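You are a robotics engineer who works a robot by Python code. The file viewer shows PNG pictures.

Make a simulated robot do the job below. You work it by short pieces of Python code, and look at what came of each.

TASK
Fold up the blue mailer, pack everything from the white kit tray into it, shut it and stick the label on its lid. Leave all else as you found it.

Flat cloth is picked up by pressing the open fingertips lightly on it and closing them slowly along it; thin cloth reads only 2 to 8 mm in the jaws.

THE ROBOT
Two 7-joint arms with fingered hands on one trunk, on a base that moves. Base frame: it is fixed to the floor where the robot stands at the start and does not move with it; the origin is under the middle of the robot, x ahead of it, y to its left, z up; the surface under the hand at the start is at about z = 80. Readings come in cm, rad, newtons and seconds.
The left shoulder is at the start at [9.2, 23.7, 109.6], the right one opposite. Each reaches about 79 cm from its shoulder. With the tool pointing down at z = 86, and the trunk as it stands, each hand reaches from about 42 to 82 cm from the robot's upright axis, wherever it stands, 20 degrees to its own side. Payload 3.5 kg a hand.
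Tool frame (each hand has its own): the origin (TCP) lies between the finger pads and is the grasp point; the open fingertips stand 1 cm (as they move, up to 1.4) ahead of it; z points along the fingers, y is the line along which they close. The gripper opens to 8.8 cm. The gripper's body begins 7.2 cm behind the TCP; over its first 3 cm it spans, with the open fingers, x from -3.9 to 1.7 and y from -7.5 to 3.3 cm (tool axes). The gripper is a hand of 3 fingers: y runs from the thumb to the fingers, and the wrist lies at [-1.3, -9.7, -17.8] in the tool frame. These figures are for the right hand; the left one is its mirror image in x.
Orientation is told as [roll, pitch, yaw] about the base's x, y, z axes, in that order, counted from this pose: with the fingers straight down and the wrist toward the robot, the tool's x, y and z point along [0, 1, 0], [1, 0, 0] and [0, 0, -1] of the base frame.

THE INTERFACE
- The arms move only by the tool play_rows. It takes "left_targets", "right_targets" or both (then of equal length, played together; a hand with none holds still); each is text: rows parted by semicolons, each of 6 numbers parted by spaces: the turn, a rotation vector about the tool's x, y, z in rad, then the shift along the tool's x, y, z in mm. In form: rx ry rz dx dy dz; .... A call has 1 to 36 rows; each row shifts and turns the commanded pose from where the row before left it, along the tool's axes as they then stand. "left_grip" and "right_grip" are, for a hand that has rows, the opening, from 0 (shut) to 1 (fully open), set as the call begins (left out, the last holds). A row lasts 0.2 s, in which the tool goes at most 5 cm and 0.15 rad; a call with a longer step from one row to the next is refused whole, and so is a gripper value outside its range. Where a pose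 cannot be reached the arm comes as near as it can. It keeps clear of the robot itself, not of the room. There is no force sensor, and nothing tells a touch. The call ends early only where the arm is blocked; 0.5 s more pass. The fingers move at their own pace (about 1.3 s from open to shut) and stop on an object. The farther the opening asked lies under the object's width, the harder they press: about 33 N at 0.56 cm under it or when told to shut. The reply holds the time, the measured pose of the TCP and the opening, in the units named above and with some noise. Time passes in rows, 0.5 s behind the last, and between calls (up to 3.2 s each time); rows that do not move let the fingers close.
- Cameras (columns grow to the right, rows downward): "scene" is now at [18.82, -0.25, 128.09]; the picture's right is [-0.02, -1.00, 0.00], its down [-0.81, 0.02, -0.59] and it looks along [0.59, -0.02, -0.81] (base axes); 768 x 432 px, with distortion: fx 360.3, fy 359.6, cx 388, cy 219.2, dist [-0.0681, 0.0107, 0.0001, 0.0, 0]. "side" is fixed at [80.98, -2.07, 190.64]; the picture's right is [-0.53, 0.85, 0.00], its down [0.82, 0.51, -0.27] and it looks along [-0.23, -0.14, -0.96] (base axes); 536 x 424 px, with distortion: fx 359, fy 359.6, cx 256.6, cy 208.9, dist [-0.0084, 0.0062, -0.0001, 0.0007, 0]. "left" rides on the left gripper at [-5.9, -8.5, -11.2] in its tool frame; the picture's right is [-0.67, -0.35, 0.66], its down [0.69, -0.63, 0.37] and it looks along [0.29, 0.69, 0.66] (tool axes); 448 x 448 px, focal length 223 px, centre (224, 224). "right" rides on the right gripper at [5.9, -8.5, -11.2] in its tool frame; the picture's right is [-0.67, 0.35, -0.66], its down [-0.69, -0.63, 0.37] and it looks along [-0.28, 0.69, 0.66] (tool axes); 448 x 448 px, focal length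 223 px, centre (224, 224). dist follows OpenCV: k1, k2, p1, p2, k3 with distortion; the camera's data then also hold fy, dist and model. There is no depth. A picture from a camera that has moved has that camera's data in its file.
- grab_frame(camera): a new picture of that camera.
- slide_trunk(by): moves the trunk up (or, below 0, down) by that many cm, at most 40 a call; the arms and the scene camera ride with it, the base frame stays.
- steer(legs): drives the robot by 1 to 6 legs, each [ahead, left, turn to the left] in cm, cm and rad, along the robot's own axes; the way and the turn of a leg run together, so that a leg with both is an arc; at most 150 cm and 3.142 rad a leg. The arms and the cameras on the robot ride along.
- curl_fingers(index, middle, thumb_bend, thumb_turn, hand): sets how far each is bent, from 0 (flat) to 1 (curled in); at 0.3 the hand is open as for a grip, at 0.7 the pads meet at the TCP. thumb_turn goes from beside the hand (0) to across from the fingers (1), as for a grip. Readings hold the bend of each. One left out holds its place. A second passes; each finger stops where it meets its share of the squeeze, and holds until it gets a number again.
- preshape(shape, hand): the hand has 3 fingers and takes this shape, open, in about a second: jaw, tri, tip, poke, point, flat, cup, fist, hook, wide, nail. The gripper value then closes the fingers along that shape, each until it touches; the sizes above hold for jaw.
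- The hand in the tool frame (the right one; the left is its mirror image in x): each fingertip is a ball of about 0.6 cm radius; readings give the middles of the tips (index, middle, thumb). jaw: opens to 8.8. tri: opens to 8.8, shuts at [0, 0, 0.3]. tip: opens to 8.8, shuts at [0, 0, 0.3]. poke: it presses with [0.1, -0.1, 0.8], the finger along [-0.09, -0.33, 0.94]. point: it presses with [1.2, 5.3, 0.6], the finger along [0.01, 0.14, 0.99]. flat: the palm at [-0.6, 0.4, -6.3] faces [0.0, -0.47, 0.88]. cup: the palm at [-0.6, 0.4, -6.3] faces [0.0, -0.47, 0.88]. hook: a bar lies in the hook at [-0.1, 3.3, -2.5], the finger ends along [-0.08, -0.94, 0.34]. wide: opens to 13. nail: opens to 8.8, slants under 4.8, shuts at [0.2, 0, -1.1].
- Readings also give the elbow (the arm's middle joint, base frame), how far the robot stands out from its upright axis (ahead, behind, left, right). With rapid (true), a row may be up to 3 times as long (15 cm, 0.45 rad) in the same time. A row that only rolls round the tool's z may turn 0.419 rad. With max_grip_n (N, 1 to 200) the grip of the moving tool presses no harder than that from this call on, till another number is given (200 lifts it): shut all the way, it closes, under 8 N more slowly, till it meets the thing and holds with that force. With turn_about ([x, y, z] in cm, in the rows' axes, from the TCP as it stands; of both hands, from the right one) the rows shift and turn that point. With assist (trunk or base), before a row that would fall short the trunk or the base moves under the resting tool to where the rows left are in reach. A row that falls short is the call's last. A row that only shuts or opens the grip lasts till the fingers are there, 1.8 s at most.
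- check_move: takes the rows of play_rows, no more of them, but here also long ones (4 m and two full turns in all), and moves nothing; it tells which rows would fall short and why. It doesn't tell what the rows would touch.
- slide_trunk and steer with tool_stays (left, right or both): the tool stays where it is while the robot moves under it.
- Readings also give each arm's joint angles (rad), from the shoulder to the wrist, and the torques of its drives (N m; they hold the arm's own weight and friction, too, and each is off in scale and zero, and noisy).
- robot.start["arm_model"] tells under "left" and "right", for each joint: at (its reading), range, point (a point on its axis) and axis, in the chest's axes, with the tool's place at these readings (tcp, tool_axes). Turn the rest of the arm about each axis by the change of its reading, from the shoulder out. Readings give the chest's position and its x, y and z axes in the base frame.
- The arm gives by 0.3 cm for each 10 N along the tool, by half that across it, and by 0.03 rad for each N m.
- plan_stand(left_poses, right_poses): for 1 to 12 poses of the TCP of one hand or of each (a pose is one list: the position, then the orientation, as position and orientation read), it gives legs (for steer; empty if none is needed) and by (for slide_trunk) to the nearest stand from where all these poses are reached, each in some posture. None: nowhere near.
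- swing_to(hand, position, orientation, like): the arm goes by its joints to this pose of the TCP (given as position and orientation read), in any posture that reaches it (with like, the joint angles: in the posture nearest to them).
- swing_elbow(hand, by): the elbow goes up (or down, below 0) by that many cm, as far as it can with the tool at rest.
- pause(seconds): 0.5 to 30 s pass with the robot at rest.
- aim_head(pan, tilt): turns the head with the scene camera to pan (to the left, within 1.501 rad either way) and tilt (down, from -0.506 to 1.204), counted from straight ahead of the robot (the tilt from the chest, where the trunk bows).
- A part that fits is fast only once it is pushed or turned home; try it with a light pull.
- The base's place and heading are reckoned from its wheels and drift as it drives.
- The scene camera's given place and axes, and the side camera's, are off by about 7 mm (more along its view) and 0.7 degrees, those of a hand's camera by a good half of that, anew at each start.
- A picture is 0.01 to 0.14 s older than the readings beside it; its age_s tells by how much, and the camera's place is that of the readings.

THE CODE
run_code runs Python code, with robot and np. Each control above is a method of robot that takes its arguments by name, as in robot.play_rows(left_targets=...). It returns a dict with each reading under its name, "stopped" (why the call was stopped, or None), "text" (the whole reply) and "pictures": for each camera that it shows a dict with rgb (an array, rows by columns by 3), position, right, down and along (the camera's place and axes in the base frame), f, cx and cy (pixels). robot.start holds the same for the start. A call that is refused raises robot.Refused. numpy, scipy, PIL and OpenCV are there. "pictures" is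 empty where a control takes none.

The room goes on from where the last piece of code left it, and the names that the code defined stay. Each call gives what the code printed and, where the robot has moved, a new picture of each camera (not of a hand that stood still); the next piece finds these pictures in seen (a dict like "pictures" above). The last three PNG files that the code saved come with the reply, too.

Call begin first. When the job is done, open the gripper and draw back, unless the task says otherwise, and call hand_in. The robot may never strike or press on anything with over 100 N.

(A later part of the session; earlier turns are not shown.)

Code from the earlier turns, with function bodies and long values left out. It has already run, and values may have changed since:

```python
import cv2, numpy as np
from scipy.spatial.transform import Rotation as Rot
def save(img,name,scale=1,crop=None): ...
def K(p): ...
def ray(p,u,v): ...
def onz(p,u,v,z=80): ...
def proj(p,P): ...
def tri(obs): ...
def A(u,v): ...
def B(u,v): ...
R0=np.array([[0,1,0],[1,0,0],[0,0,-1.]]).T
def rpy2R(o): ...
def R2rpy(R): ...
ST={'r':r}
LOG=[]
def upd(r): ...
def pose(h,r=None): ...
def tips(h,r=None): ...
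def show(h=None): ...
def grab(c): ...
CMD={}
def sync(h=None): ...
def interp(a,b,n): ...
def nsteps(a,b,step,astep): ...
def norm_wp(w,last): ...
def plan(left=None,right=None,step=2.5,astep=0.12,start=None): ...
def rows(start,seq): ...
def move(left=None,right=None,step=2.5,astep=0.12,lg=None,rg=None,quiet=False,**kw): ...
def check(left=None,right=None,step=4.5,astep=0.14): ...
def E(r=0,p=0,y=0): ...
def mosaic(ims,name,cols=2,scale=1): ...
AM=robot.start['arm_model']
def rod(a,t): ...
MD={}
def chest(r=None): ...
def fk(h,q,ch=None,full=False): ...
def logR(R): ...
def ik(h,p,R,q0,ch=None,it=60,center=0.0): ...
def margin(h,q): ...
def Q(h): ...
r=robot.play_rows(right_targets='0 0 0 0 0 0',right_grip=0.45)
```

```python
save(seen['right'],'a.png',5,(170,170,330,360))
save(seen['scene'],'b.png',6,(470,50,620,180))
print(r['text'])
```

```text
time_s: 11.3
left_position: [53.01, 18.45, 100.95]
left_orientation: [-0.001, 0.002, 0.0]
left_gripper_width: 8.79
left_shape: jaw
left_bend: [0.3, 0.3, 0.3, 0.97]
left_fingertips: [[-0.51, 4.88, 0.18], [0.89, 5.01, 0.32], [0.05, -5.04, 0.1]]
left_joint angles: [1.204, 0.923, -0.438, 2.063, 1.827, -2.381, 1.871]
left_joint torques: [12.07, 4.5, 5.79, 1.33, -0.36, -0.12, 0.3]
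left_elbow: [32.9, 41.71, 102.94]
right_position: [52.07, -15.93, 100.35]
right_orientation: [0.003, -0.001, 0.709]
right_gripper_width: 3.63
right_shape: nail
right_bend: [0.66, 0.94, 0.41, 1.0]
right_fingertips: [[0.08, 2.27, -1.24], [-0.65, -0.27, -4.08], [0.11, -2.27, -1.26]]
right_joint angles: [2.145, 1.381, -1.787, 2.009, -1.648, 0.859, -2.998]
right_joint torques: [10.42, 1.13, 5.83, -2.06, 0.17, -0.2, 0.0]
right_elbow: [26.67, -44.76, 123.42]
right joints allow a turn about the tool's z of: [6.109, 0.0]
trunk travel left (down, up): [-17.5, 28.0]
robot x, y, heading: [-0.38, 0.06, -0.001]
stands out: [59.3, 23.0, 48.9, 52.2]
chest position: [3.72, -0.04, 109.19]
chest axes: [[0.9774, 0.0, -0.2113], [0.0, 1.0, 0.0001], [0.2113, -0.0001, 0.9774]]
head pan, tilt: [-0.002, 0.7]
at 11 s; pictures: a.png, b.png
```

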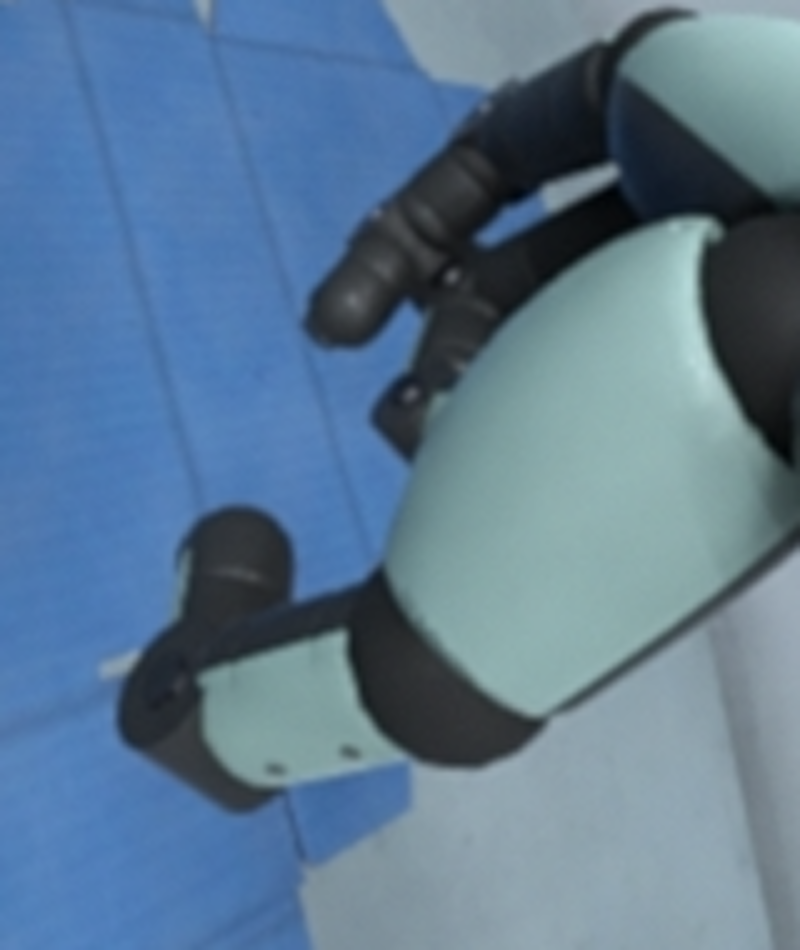

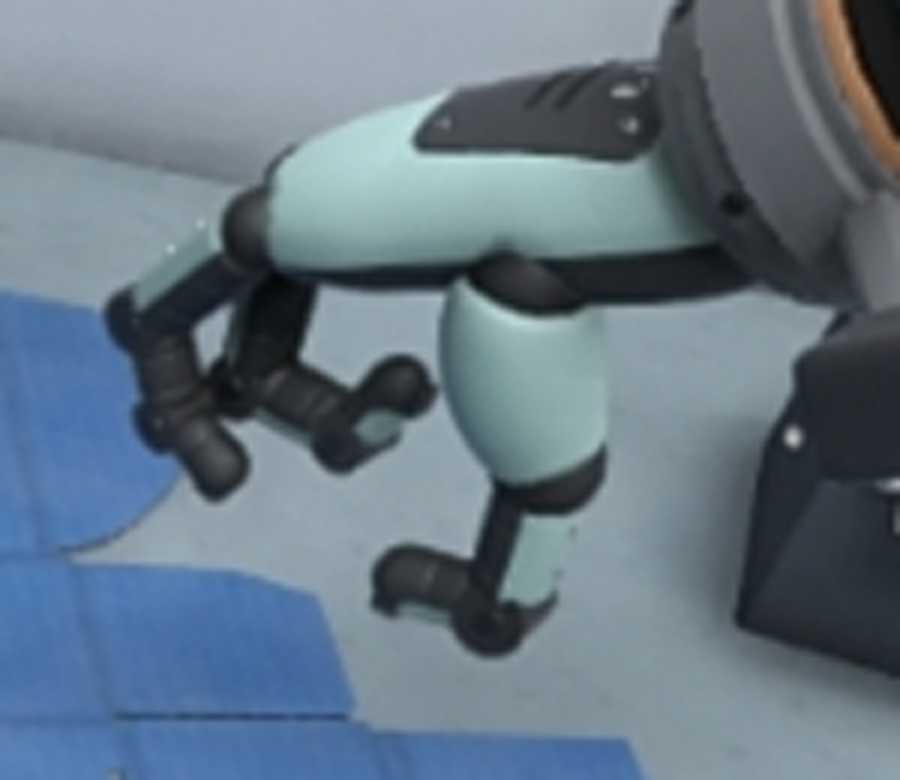

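```python
upd(robot.aim_head(pan=-0.75,tilt=0.6))
s1=grab('scene'); d1=grab('side')
save(s1,'a.png',2)
save(d1,'b.png',4,(30,0,290,250))
upd(robot.aim_head(pan=0,tilt=0.75))
rng=np.random.default_rng(0)
def sols(h,p,R,n=40,ch=None,center=0.3):
    m=MD[h]; out=[]
    for i in range(n):
        q0=rng.uniform(m['lo'],m['hi']); q0[:4]=np.array([1.5,1.2,-1,1.8])+rng.normal(0,.5,4)
        q,e=ik(h,np.array(p,float),R,np.clip(q0,m['lo'],m['hi']),ch,80,center)
        if e<0.05 and not any(np.abs(q-o).max()<0.35 for o in out): out.append(q)
    return sorted(out,key=lambda q:-margin(h,q))
for yaw in (-90,-45,0,45,90,135,180):
    print('yaw',yaw)
    for q in sols('right',[55,-15,85],E(0,0,yaw),16)[:4]:
        print('  ',q,round(margin('right',q),2),fk('right',q,None,True)[2][3])
```

```text
yaw -90
   [ 2.02  0.57 -2.03  1.42 -2.01  1.88 -1.04] 0.53 [ 38.93 -24.88 117.73]
   [ 1.73  0.64 -1.58  1.42  2.28 -2.38 -2.69] 0.31 [ 39.34 -28.88 110.73]
   [ 2.26  0.36 -2.47  1.41  2.55 -1.46  3.  ] 0.0 [ 37.02 -18.03 122.4 ]
yaw -45
   [ 2.06  0.75 -2.05  1.8  -2.32  1.52 -1.26] 0.51 [ 37.56 -29.89 120.02]
   [ 1.23  0.69 -0.94  1.79  2.65  2.62 -2.39] 0.21 [ 35.3  -34.85  98.63]
   [ 1.88  0.82 -1.81  1.8   1.69 -1.76  2.8 ] 0.2 [ 37.8  -32.86 115.78]
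yaw 0
   [ 1.26  0.99 -1.08  1.97  1.23 -1.62  1.76] 0.54 [ 32.62 -42.04 103.48]
   [ 0.72  0.01 -0.01  1.94  0.7  -2.23  0.97] 0.41 [ 24.85 -21.49  83.29]
   [ 1.87  1.04 -1.86  1.97 -2.57  1.14 -1.79] 0.29 [ 34.67 -39.   116.77]
   [ 0.73 -0.19  0.14  1.94  2.11  2.17  2.35] 0.21 [ 23.79 -16.04  83.74]
yaw 45
   [ 0.82  0.65 -0.32  1.81  1.47 -1.72  0.47] 0.7 [ 28.13 -38.11  90.43]
   [ 1.51  1.18 -1.45  1.84  1.55 -0.77  0.53] 0.67 [ 31.61 -44.16 110.72]
   [ 2.02  1.09 -2.15  1.83  1.57 -0.32  0.54] 0.42 [ 33.29 -39.52 119.99]
   [ 0.89  0.81 -0.49  1.82 -2.54  1.53  2.74] 0.26 [ 28.77 -41.12  94.01]
yaw 90
   [ 1.42  1.04 -1.26  1.48 -1.39  1.19  1.79] 1.04 [ 33.58 -41.7  107.44]
   [ 1.71  1.05 -1.71  1.48 -0.98  0.97  1.67] 0.85 [ 34.51 -40.27 113.25]
   [ 1.02  0.73 -0.49  1.46  2.08 -1.8  -0.35] 0.78 [ 31.97 -38.25  95.58]
   [ 1.2   0.93 -0.88  1.47  2.22 -1.45 -0.52] 0.64 [ 32.76 -41.2  101.77]
yaw 135
   [ 1.66  0.79 -1.58  1.05 -1.3   1.78  0.69] 0.99 [ 38.01 -33.75 109.87]
   [ 1.94 -0.14  2.23  1.04 -0.6  -2.47 -1.88] 0.26 [ 36.99 -10.49 110.07]
   [ 1.35  0.68 -0.87  1.04  2.62 -2.2  -0.94] 0.24 [ 36.95 -33.6  101.96]
   [ 2.    0.64 -2.39  1.04 -2.71 -1.58 -1.79] 0.15 [ 38.77 -27.95 117.  ]
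yaw 180
   [ 1.79  0.53 -1.84  0.79 -1.6   2.26 -0.3 ] 0.6 [ 39.77 -25.52 110.9 ]
   [ 1.95 -0.12  2.35  0.78  0.14  2.47 -1.17] 0.22 [ 37.06 -10.64 110.06]
   [ 1.95  0.43 -2.34  0.78 -2.79 -2.09 -2.08] 0.08 [ 39.63 -22.35 113.91]
at 14 s; pictures: scene, side, a.png, b.png
```

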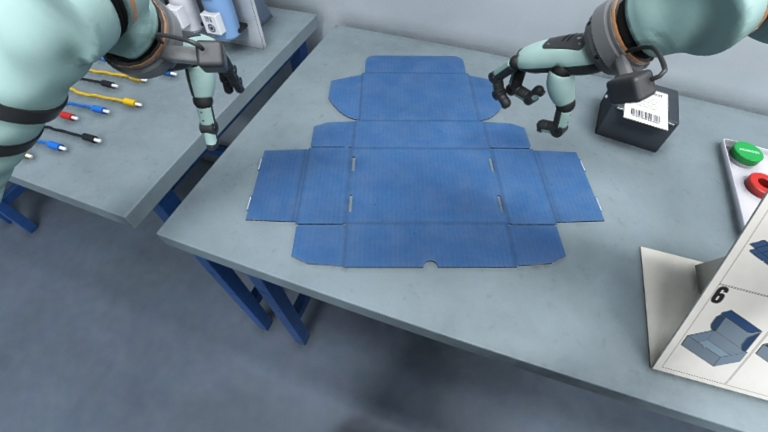

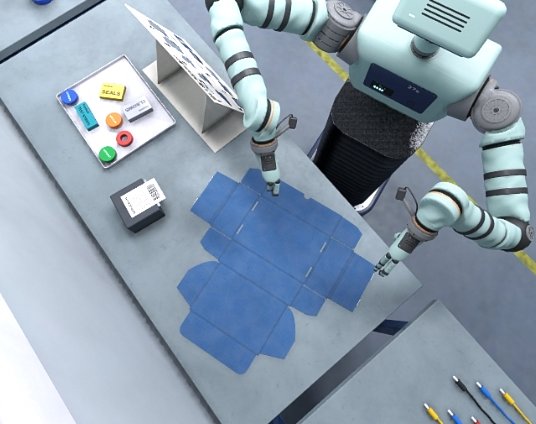

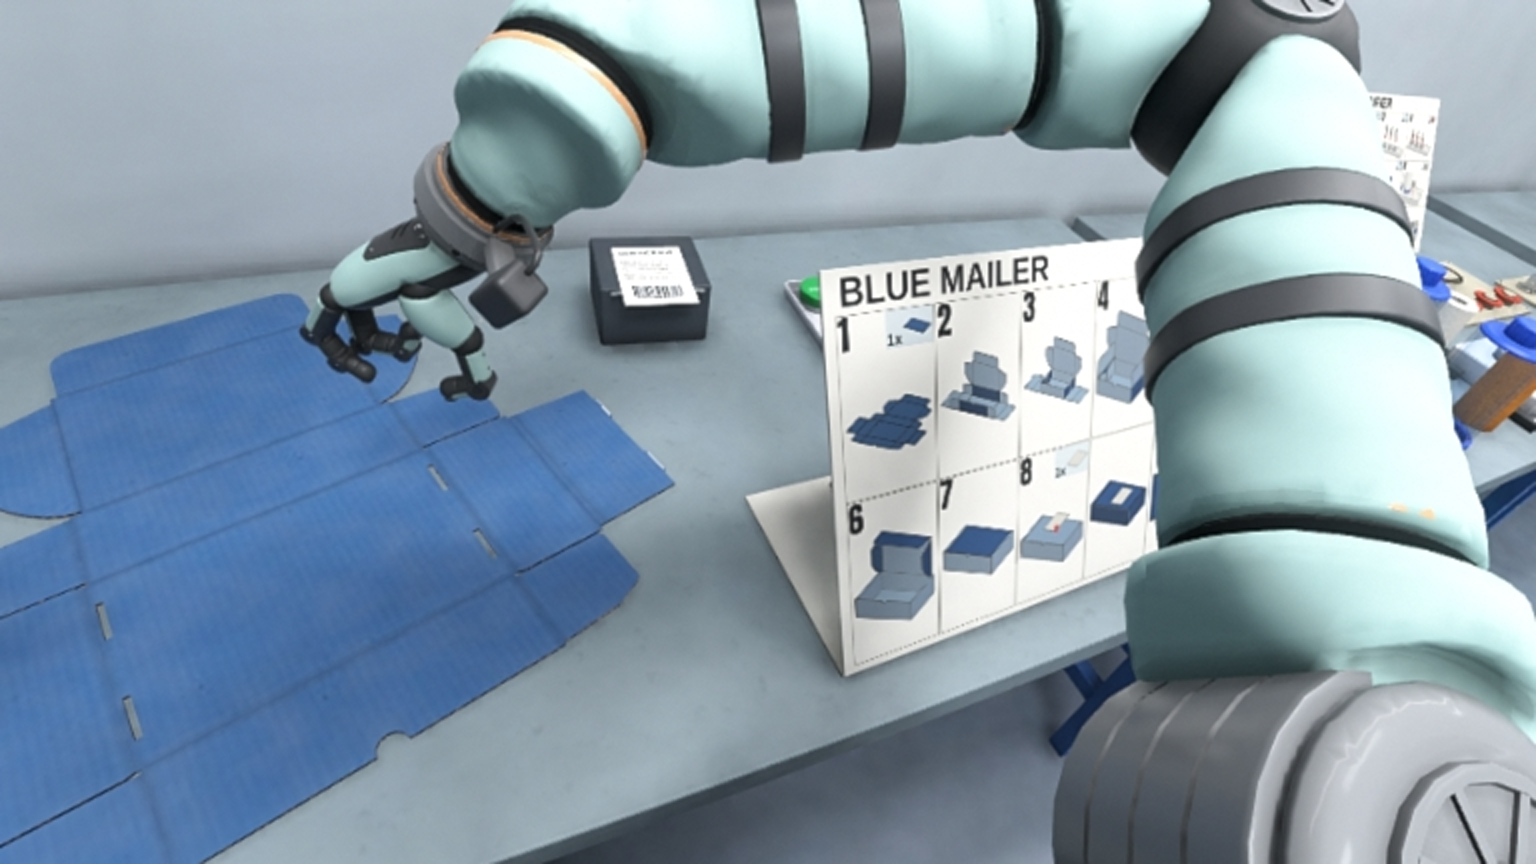

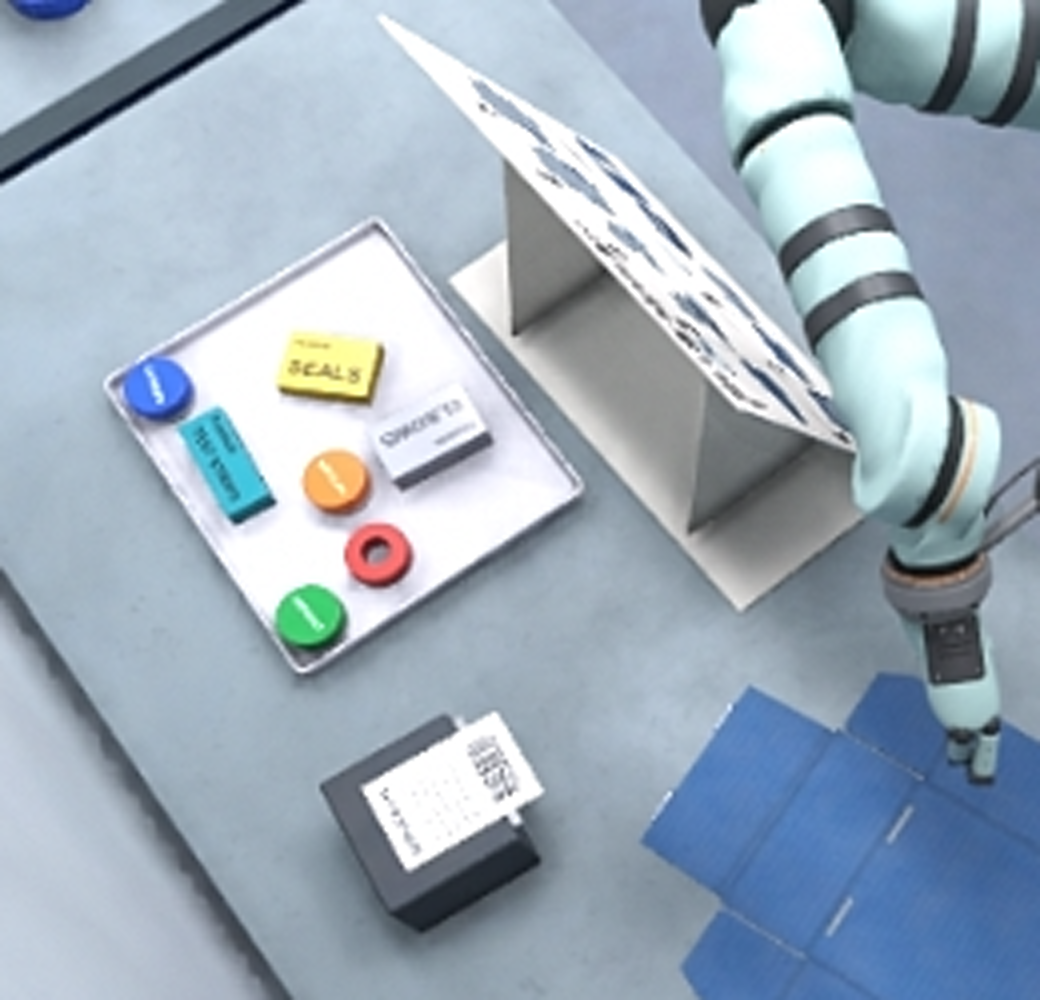

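```python
def Z(x0,y0,s): return lambda u,v:(x0+(u+.5)/s-.5,y0+(v+.5)/s-.5)
A=Z(0,0,2);B=Z(30,0,4)
for k,(a,b) in {'cardtop':((821,270),(745,412)),'cardfoot':((746,495),(741,608)),'labelNL':((624,306),(543,791)),'labelNR':((699,303),(497,712)),'labelFL':((610,247),(411,869)),'labelFR':((678,246),(361,786)),'blockFL':((590,238),(390,914)),'blockFR':((692,237),(320,787)),'blockfoot':((601,343),(541,858))}.items():
    print(k,*tri([(s1,*A(*a)),(d1,*B(*b))]))
print('cardfront',onz(s1,*A(846,676),80.4),'far top',onz(d1,*B(378,14),104))
print('wall',onz(s1,*A(0,298),80.4),onz(s1,*A(1060,218),80.4))
```

```text
cardtop [ 42.64 -38.49 106.85] [0.3694912609906617, 0.36949126099064183]
cardfoot [ 46.35 -39.51  81.56] [0.5731833095937722, 0.5731833095937698]
labelNL [ 68.59 -41.43  88.24] [0.6274293686230196, 0.6274293686230165]
labelNR [ 65.34 -48.26  88.12] [0.49755870185253154, 0.4975587018525341]
labelFL [ 78.59 -46.11  88.59] [0.525595733255268, 0.525595733255239]
labelFR [ 75.52 -53.2   88.39] [0.5754199955645031, 0.575419995564507]
blockFL [ 82.07 -45.64  88.1 ] [0.4616710636972915, 0.4616710636972878]
blockFR [ 77.12 -56.24  87.88] [0.37345860917976564, 0.3734586091797684]
blockfoot [ 72.29 -40.97  81.48] [0.6326653283310856, 0.6326653283310832]
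cardfront [ 28.71 -33.89  80.4 ] far top [ 27.68 -82.01 104.  ]
wall [113.63   8.01  80.4 ] [  64.4 -126.7   80.4]
at 14 s; pictures: none, as the robot has not moved
```

```python
def move(left=None,right=None,step=2.5,astep=0.12,lg=None,rg=None,quiet=False,**kw):
    P=plan(left,right,step,astep); n=len(next(iter(P.values())))
    for i in range(0,n,36):
        a=dict(kw)
        for h in P: a[h+'_targets']=rows(CMD[h],P[h][i:i+36])
        if i==0:
            if lg is not None: a['left_grip']=lg
            if rg is not None: a['right_grip']=rg
        r=upd(robot.play_rows(**a))
        odd=[l for l in r['text'].split('\n') if not any(l.startswith(s) for s in ('time_s','left_','right_','trunk travel','robot x','stands out','chest ','head pan','left joints allow','right joints allow'))]
        if odd: print('NOTE:',odd)
        if r.get('stopped') or any(('out of reach' in l or 'blocked' in l or 'short' in l) for l in odd):
            for h in P: sync(h)
            raise RuntimeError('move fell short')
        for h in P: CMD[h]=P[h][i:i+36][-1]
    if not quiet:
        for h in P:
            p,R=pose(h); print(h,'at',p,'err',p-CMD[h][0],'rot err',np.degrees(Rot.from_matrix(R@CMD[h][1].T).as_rotvec()).round(1),'w',r[h+'_gripper_width'],'elb',r[h+'_elbow'],'mg %.2f'%margin(h,Q(h)))
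    return r
r=upd(robot.slide_trunk(by=14)); print(r['text']); sync()
```

```text
time_s: 16.5
left_position: [52.99, 18.47, 114.62]
left_orientation: [0.001, -0.003, 0.002]
left_gripper_width: 8.79
left_shape: jaw
left_bend: [0.3, 0.3, 0.3, 0.97]
left_fingertips: [[-0.51, 4.88, 0.18], [0.89, 5.01, 0.32], [0.05, -5.04, 0.1]]
left_joint angles: [1.353, 1.08, -0.944, 1.885, 1.635, -1.763, 1.613]
left_joint torques: [13.32, 4.46, 7.29, 0.39, -0.38, 0.02, 0.32]
left_elbow: [27.62, 43.27, 126.71]
right_position: [49.12, -16.11, 120.72]
right_orientation: [-0.077, -0.097, 0.713]
right_gripper_width: 3.91
right_shape: nail
right_bend: [0.6, 0.93, 0.4, 1.0]
right_fingertips: [[0.08, 2.47, -1.23], [-0.78, -0.29, -4.0], [0.07, -2.66, -1.11]]
right_joint angles: [2.161, 1.34, -1.88, 1.97, -1.588, 0.787, -3.014]
right_joint torques: [11.19, 0.72, 5.61, -2.56, 0.17, -0.27, -0.03]
right_elbow: [20.69, -43.95, 141.78]
trunk travel left (down, up): [-31.5, 14.0]
robot x, y, heading: [-0.38, 0.06, -0.001]
stands out: [59.4, 23.0, 50.0, 51.5]
chest position: [-0.97, 0.01, 123.97]
chest axes: [[0.9984, 0.0, -0.0564], [0.0, 1.0, 0.0], [0.0564, 0.0, 0.9984]]
head pan, tilt: [-0.002, 0.75]
the right hand was carried 2.9 cm aside
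at 17 s; pictures: scene, right, left, side
```

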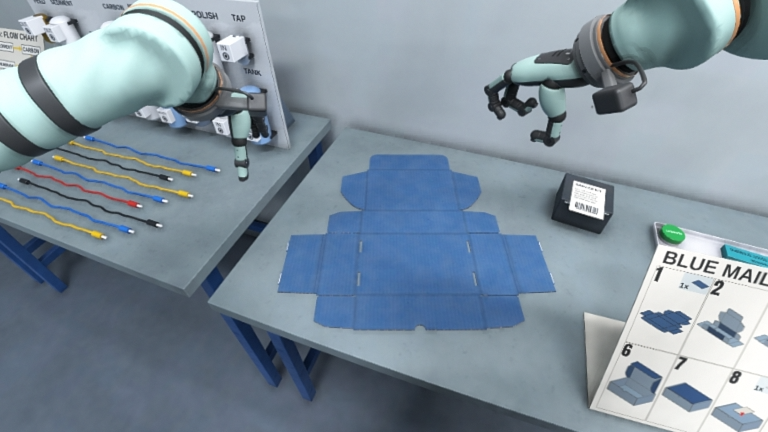

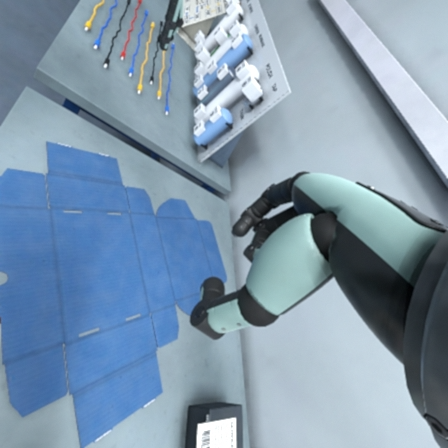

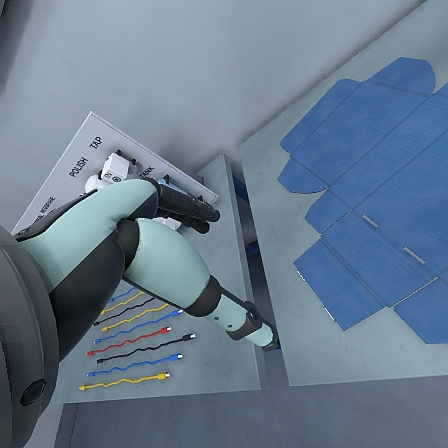

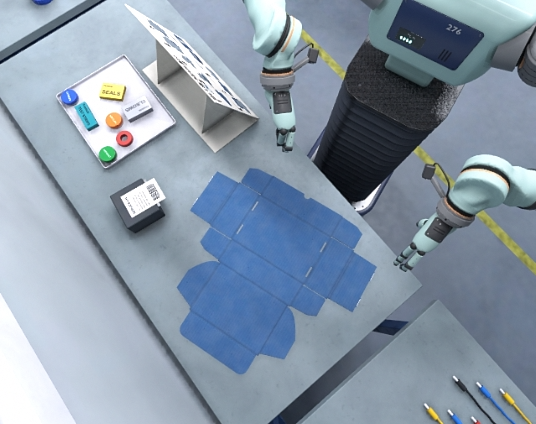

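```python
upd(robot.aim_head(pan=0,tilt=1.2))
s=grab('scene'); d=grab('side')
for u,v in [(338,87),(420,136),(457,90),(365,42)]: print([onz(d,u,v,z).round(1).tolist() for z in (100,110)])
for u,v in [(355,213),(388,180),(313,155)]: print([onz(d,u,v,z).round(1).tolist() for z in (15,30)])
save(d,'a.png',3,(280,20,480,240))
```

```text
[[16.3, -14.7, 100.0], [23.4, -13.3, 110.0]]
[[17.9, 12.0, 100.0], [24.9, 10.5, 110.0]]
[[-1.1, 14.9, 100.0], [8.0, 13.0, 110.0]]
[[-1.7, -15.2, 100.0], [7.4, -13.8, 110.0]]
[[15.2, 15.6, 15.0], [20.9, 14.1, 30.0]]
[[-9.5, 21.9, 15.0], [-1.8, 19.8, 30.0]]
[[-1.1, -18.1, 15.0], [5.9, -16.7, 30.0]]
at 18 s; pictures: scene, side, a.png
```

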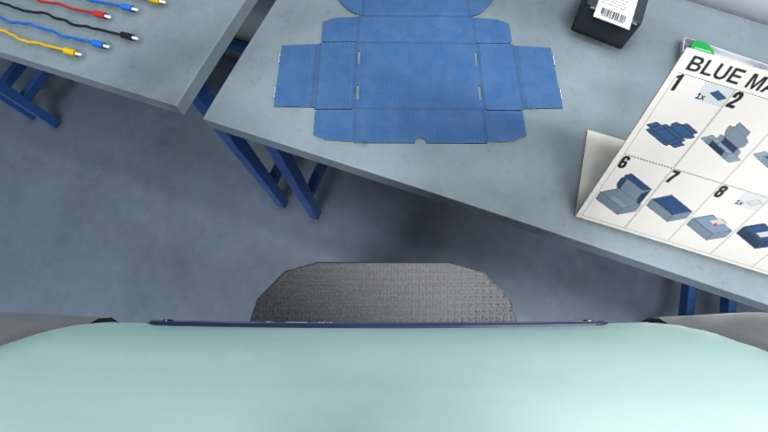

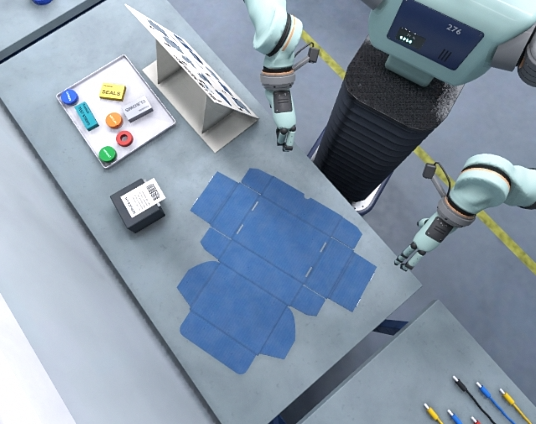

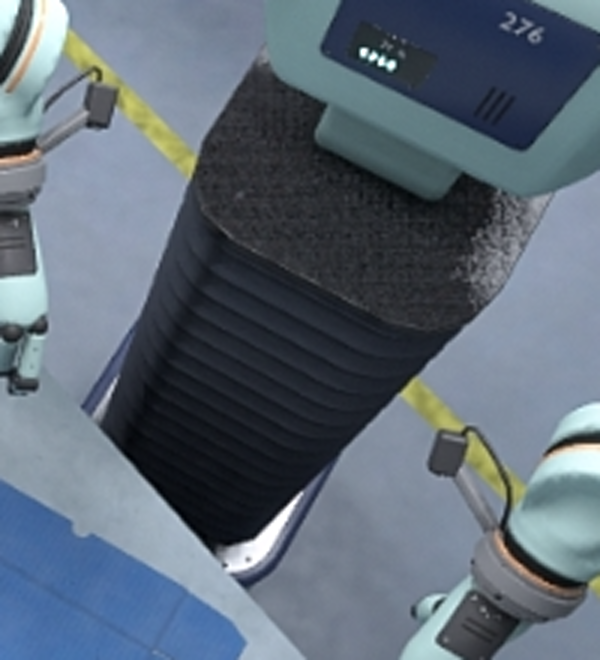

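```python
for z in (90,95,100,105): print(z,onz(s,384,263,z),onz(s,310,264,z),onz(s,462,266,z),'|',onz(d,385,122,z),onz(d,349,96,z),onz(d,418,131,z))
print(onz(s,204,118,80.4),onz(s,480,203,80.4),onz(s,700,272,80.4))
print('legs',onz(s,280,208,0),onz(s,315,218,0))
```

```text
90 [17.99  0.55 90.  ] [17.83 11.25 90.  ] [ 17.51 -10.7   90.  ] | [12.37  2.29 90.  ] [ 10.18 -11.57  90.  ] [ 9.73 12.35 90.  ]
95 [17.   0.5 95. ] [16.86 10.15 95.  ] [16.57 -9.65 95.  ] | [15.78  2.07 95.  ] [ 13.7 -11.1  95. ] [13.27 11.63 95.  ]
100 [ 16.01   0.44 100.  ] [ 15.88   9.05 100.  ] [ 15.63  -8.61 100.  ] | [ 19.18   1.85 100.  ] [ 17.21 -10.63 100.  ] [ 16.81  10.91 100.  ]
105 [ 15.02   0.39 105.  ] [ 14.91   7.96 105.  ] [ 14.68  -7.57 105.  ] | [ 22.59   1.64 105.  ] [ 20.73 -10.16 105.  ] [ 20.35  10.2  105.  ]
[49.29 36.92 80.4 ] [ 30.87 -16.73  80.4 ] [ 17.81 -55.64  80.4 ]
legs [59.16 45.24  0.  ] [54.71 30.17  0.  ]
at 18 s; pictures: none, as the robot has not moved
```

```python
upd(robot.steer(legs=[[10,0,0]]))
upd(robot.slide_trunk(by=-4))
upd(robot.aim_head(pan=-0.08,tilt=0.92))
sync(); show()
for h,y,p in (('right',45,[58,-18,100]),('left',-45,[58,8,100])):
    for q in sols(h,p,E(0,0,y),30)[:6]:
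        print(h,'  ',q,round(margin(h,q),2),fk(h,q,None,True)[2][3])
```

```text
left pos [ 63.37  18.44 110.84] rpy [ 0.2 -0.1  0.1] w 8.79 jaw [0.3, 0.3, 0.3, 0.97] 
   q [1.463, 1.15, -1.051, 1.932, 1.656, -1.691, 1.639] elb [38.19, 43.51, 124.96] 
   tips [[68.25, 17.94, 110.66], [68.38, 19.34, 110.53], [58.33, 18.48, 110.74]]
right pos [ 59.3  -15.96 116.82] rpy [-4.6 -5.6 40.9] w 3.91 nail [0.6, 0.93, 0.4, 1.0] 
   q [1.97, 1.395, -1.576, 2.018, -1.744, 0.96, -3.007] elb [32.27, -45.56, 134.38] 
   tips [[60.95, -14.29, 118.27], [59.09, -16.75, 120.82], [57.11, -17.64, 117.66]]
t 21.9 base [10.24, 0.2, 0.005] chest [10.2, 0.06, 119.98]
right    [ 0.75  0.95 -0.46  1.98  1.63 -1.55  0.56] 0.53 [ 33.06 -45.04 108.11]
right    [ 1.06  1.23 -0.95  2.    1.64 -1.1   0.53] 0.51 [ 33.63 -47.81 117.97]
right    [ 1.67  1.32 -1.74  2.01  1.63 -0.64  0.5 ] 0.5 [ 34.71 -46.03 128.46]
right    [ 0.74  0.93 -0.44  1.98 -2.45  1.59  2.77] 0.24 [ 33.05 -44.68 107.48]
right    [ 1.8   1.3  -1.91  2.01 -1.78  0.54 -2.93] 0.07 [ 35.   -45.06 130.5 ]
right    [ 2.15 -0.4   2.39  1.99  1.56  1.84  0.54] 0.0 [ 37.56  -2.46 126.35]
left    [ 0.96  0.76 -0.69  1.96  1.48 -1.59  0.82] 0.56 [ 38.51  39.27 108.36]
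left    [ 1.51  1.04 -1.43  1.97  1.46 -0.94  0.89] 0.54 [ 40.26  41.3  123.58]
left    [ 1.99  0.97 -2.05  1.97 -2.03  0.47 -2.37] 0.51 [ 40.37  36.57 133.77]
left    [ 0.7  -0.14  0.07  1.94  2.37  2.55  1.68] 0.26 [32.84 17.48 96.49]
left    [ 2.25  0.79 -2.41  1.96  0.9  -0.16  1.5 ] 0.16 [ 39.79  30.53 139.16]
left    [ 0.89  0.66 -0.57  1.95 -2.72  1.73  2.89] 0.12 [ 37.91  37.5  105.45]
at 22 s; pictures: scene, right, left, side
```

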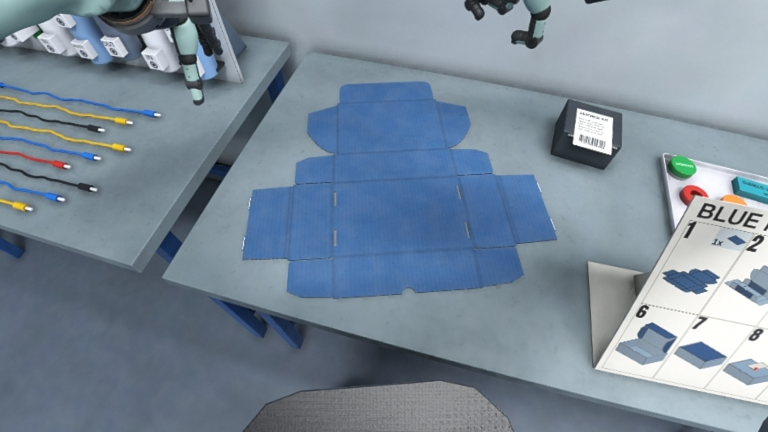

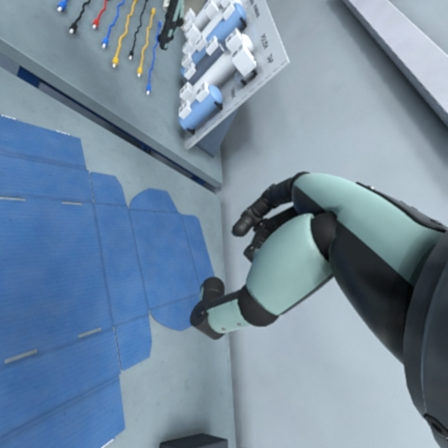

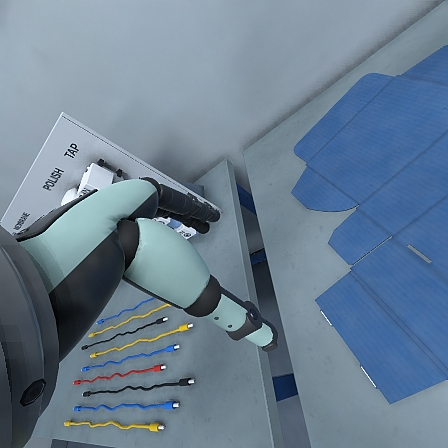

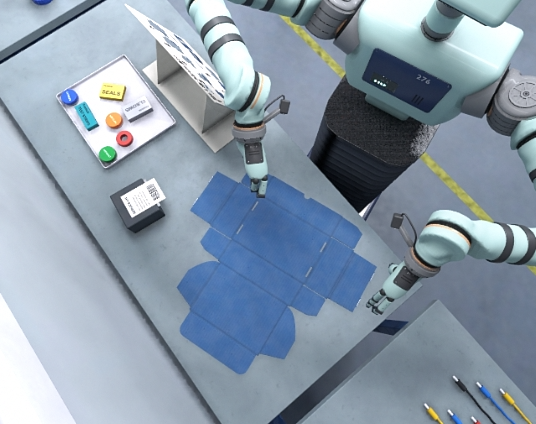

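```python
def swing(h,p,R,like=None):
    a=dict(hand=h,position=[float(x) for x in p],orientation=[float(x) for x in R2rpy(R)])
    if like is not None: a['like']=[float(x) for x in like]
    r=upd(robot.swing_to(**a)); sync(h)
    print(h,'swung to',pose(h)[0],np.degrees(r[h+'_orientation']).round(1),'q',r[h+'_joint angles'],'elb',r[h+'_elbow']); return r
CARD=np.array([[28.7,-33.9,80.4],[42.6,-38.7,106.5],[27.5,-82,106.5],[13.5,-77,80.4]])
_u,_v=np.meshgrid(np.linspace(0,1,16),np.linspace(0,1,24))
CARDP=((1-_u)*(1-_v))[...,None]*CARD[0]+(_u*(1-_v))[...,None]*CARD[1]+(_u*_v)[...,None]*CARD[2]+((1-_u)*_v)[...,None]*CARD[3]; CARDP=CARDP.reshape(-1,3)
def armpts(h,q,ch=None):
    a,Ra,P,Ax=fk(h,q,ch,True); sx=1 if h=='right' else -1
    pts=[];rad=[]
    for A_,B_,r_ in ((P[1],P[3],6),(P[3],P[5],5.5),(P[5],P[6],5),(P[6],a+Ra@[0,0,-5],3.5)):
        for t in np.linspace(0,1,8): pts.append(A_+(B_-A_)*t);rad.append(r_)
    pts.append(a+Ra@[5.9*sx,-8.5,-11.2]);rad.append(2.5)
    return np.array(pts),np.array(rad)
def cardgap(h='right',q=None,ch=None):
    P,r=armpts(h,Q(h) if q is None else q,ch)
    return float((np.linalg.norm(P[:,None]-CARDP[None],axis=2).min(1)-r).min())
upd(robot.preshape(shape='jaw',hand='right'))
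swing('right',[62,-14,112],E(0,0,45),like=[1.5,1.3,-1.5,2.0,1.63,-0.8,0.5])
print(cardgap())
CAL=[]
def snap(cams=('left','right')):
    for c in cams:
        p=dict(grab(c)); p['cam']=c; p['st']=LOG[-1]; CAL.append(p)
snap(('right','scene','side'))
move(left=[([60,12,102],E(0,0,-20))],right=[([62,-22,104],E(0,0,20))]);snap()
print(cardgap())
```

```text
right swung to [ 61.95 -13.95 112.02] [ 0.2  0.1 44.9] q [1.634, 1.206, -1.295, 1.824, 1.965, -1.112, 0.536] elb [37.19, -43.59, 129.1]
16.65752015409101
left at [ 59.84  11.89 102.12] err [-0.16 -0.11  0.12] rot err [-0.3  0.2  0.2] w 8.79 elb [39.2, 42.53, 119.24] mg 0.48
right at [ 62.08 -22.1  103.93] err [ 0.08 -0.1  -0.07] rot err [ 0.  -0.1  0.3] w 8.81 elb [34.01, -47.36, 127.07] mg 0.54
12.4177291762742
at 29 s; pictures: scene, right, left, side
```

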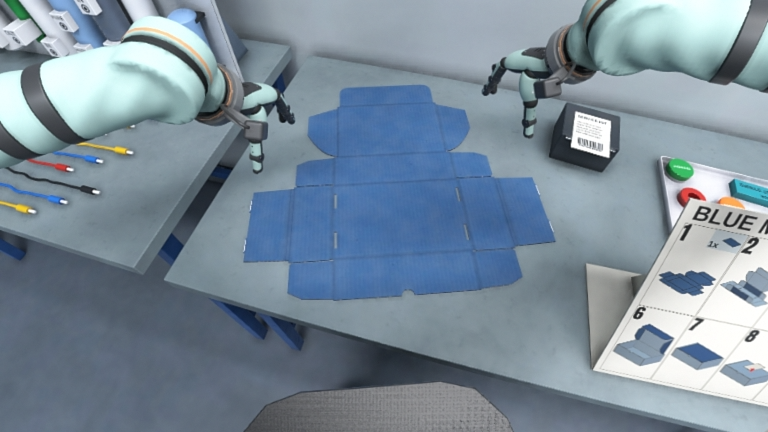

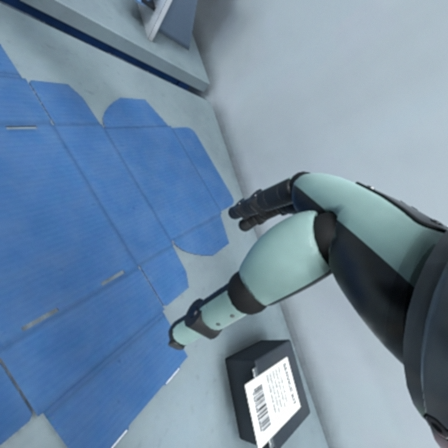

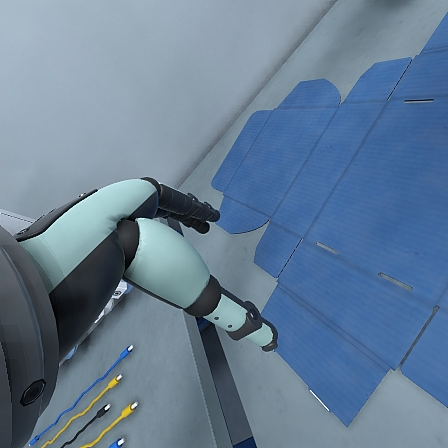

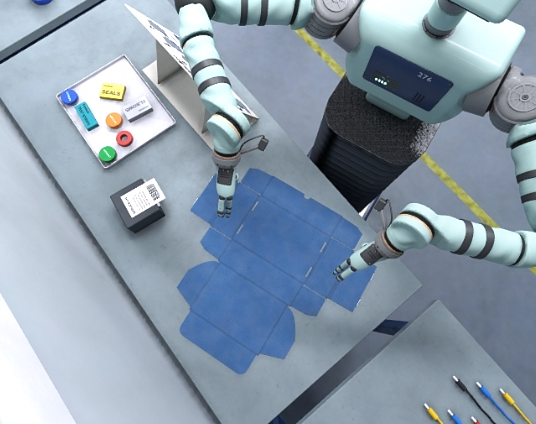

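```python
move(left=[([52,14,100],E(0,15,0))],right=[([54,-20,100],E(0,15,10))]);snap();print(cardgap())
move(left=[([56,10,97],E(0,10,-70))],right=[([58,-16,99],E(0,10,75))]);snap();snap(('scene',));print(cardgap())
move(left=[([64,6,106],E(0,25,-60))],right=[([66,-16,106],E(0,25,60))]);snap();print(cardgap())
move(left=[([50,12,90],E(0,0,-25))],right=[([49,-19,90],E(0,0,25))]);snap();snap(('scene','side'));print(cardgap())
mosaic([c for c in CAL if c['cam'] in('left','right')][3:],'a.png',4)
```

```text
left at [ 51.84  14.01 100.3 ] err [-0.16  0.01  0.3 ] rot err [ 0.2 -0.   0.3] w 8.79 elb [38.81, 42.7, 121.87] mg 0.32
right at [ 54.04 -20.09 100.1 ] err [ 0.04 -0.09  0.1 ] rot err [-0.3 -0.2  0.1] w 8.81 elb [35.29, -46.04, 127.32] mg 0.38
12.317392549476715
left at [55.67 10.15 97.1 ] err [-0.33  0.15  0.1 ] rot err [-0.3 -0.2  0.2] w 8.79 elb [39.76, 41.32, 114.67] mg 0.64
right at [ 58.13 -16.06  98.98] err [ 0.13 -0.06 -0.02] rot err [ 0.1 -0.   0.3] w 8.81 elb [38.28, -43.98, 121.75] mg 0.73
8.970918617255544
left at [ 63.84   6.07 106.23] err [-0.16  0.07  0.23] rot err [-0.5 -0.   0.1] w 8.79 elb [45.64, 29.89, 123.25] mg 0.71
right at [ 66.02 -15.92 106.01] err [0.02 0.08 0.01] rot err [-0.3 -0.3  0.1] w 8.81 elb [43.52, -35.15, 126.94] mg 0.57
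14.453530229318272
left at [49.7  12.08 90.23] err [-0.3   0.08  0.23] rot err [-0.1 -0.   0.3] w 8.79 elb [35.1, 45.28, 111.29] mg 0.21
right at [ 49.11 -19.08  89.95] err [ 0.11 -0.08 -0.05] rot err [-0.4 -0.   0.2] w 8.81 elb [31.74, -49.32, 118.83] mg 0.16
3.7730252670127733
at 38 s; pictures: scene, right, left, side, a.png
```

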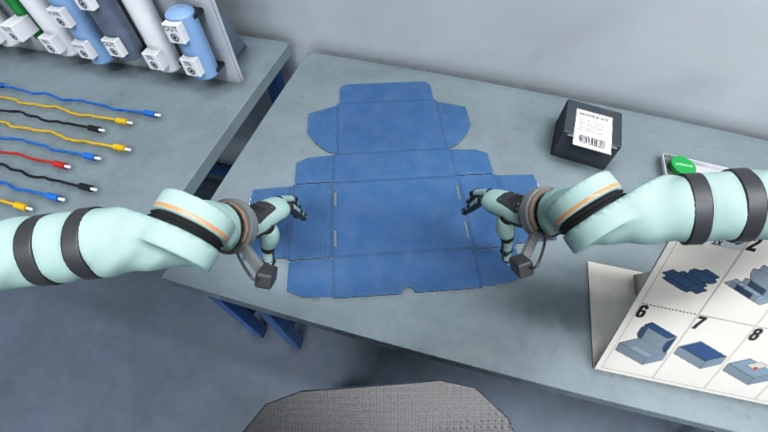

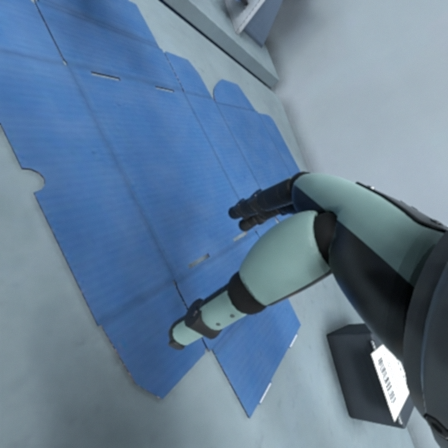

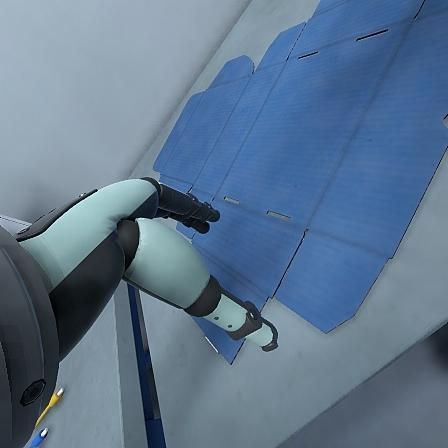

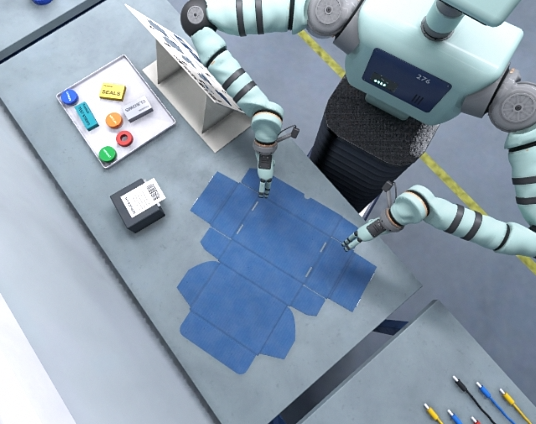

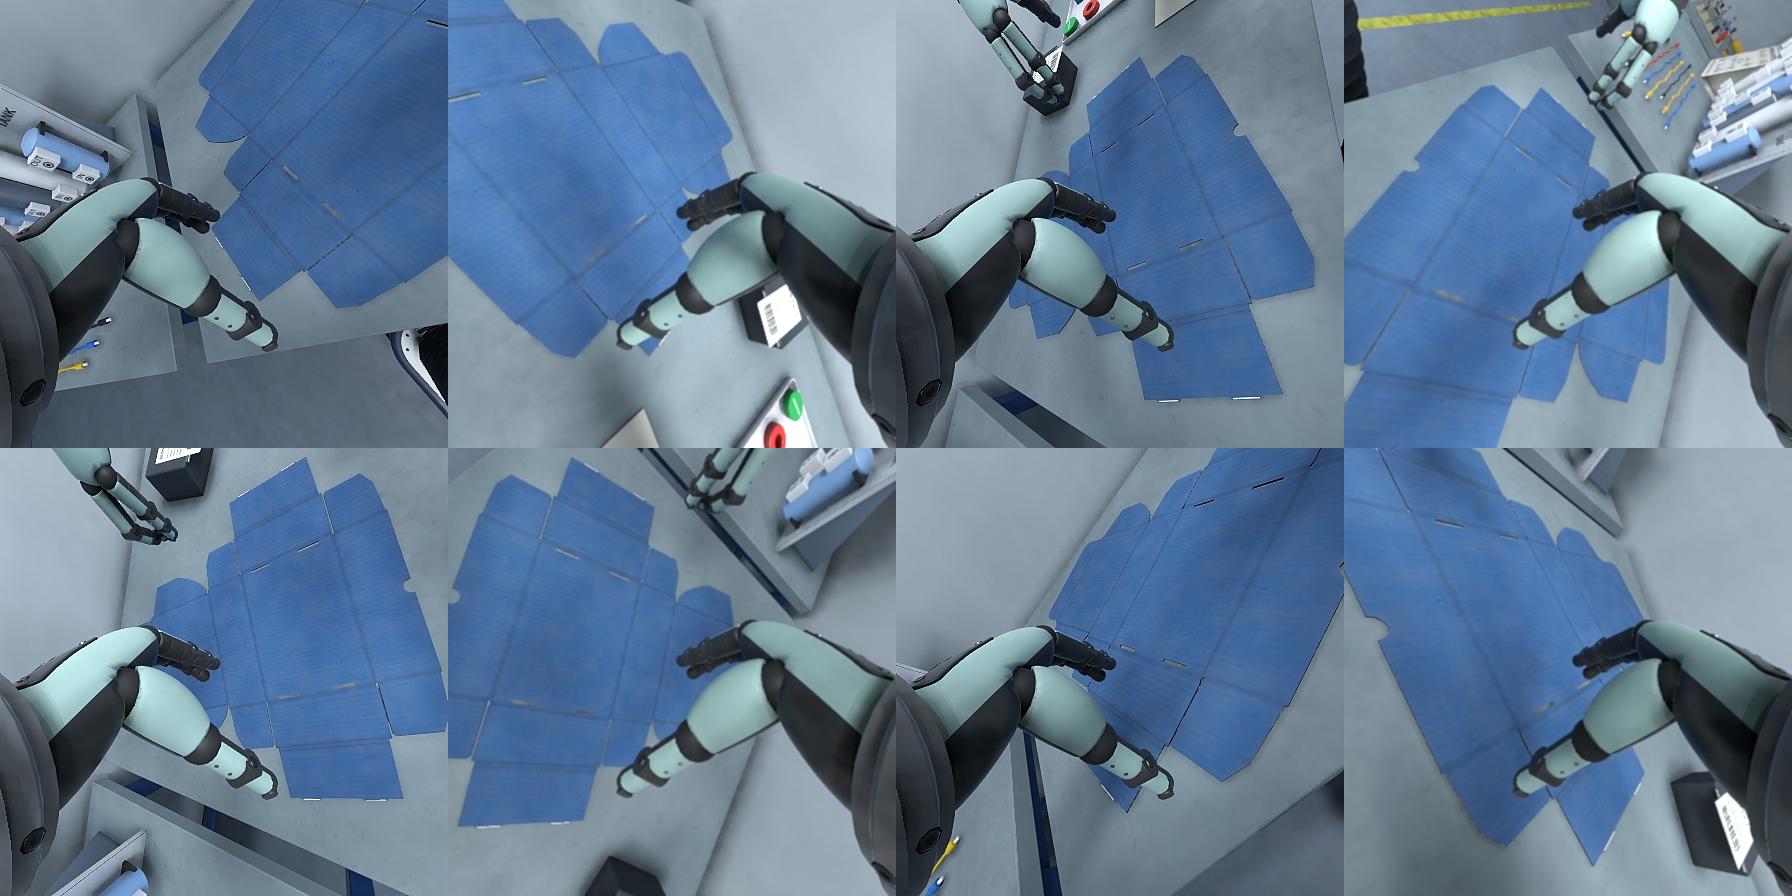

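```python
def rect(p,z,x0=38,x1=104,y0=-40,y1=28,s=14):
    xs=x1-(np.arange(int((x1-x0)*s))+.5)/s; ys=y1-(np.arange(int((y1-y0)*s))+.5)/s
    X,Y=np.meshgrid(xs,ys,indexing='ij'); P=np.stack([X.ravel(),Y.ravel(),np.full(X.size,z)],1)
    uv=proj(p,P); uv[((P-p['position'])@p['along'])<1]=-10
    im=cv2.remap(p['rgb'],uv[:,0].reshape(X.shape).astype(np.float32),uv[:,1].reshape(X.shape).astype(np.float32),cv2.INTER_CUBIC)
    for x in range(int(np.ceil(x0/5))*5,int(x1)+1,5):
        v=int((x1-x)*s); cv2.line(im,(0,v),(12,v),(255,255,0),1); cv2.putText(im,str(x),(14,v+4),0,0.4,(255,255,0),1)
        for y in range(int(np.ceil(y0/5))*5,int(y1)+1,5): cv2.circle(im,(int((y1-y)*s),v),1,(255,255,0),-1)
    for y in range(int(np.ceil(y0/5))*5,int(y1)+1,5):
        u=int((y1-y)*s); cv2.line(im,(u,0),(u,12),(255,255,0),1); cv2.putText(im,str(y),(u-10,24),0,0.4,(255,255,0),1)
    return im
print([c['cam'] for c in CAL])
save(rect(CAL[1],80.5),'a.png'); save(rect(CAL[10],80.5),'b.png'); save(rect(CAL[6],80.5),'c.png')
```

```text
['right', 'scene', 'side', 'left', 'right', 'left', 'right', 'left', 'right', 'scene', 'left', 'right', 'left', 'right', 'scene', 'side']
at 38 s; pictures: a.png, b.png, c.png
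```

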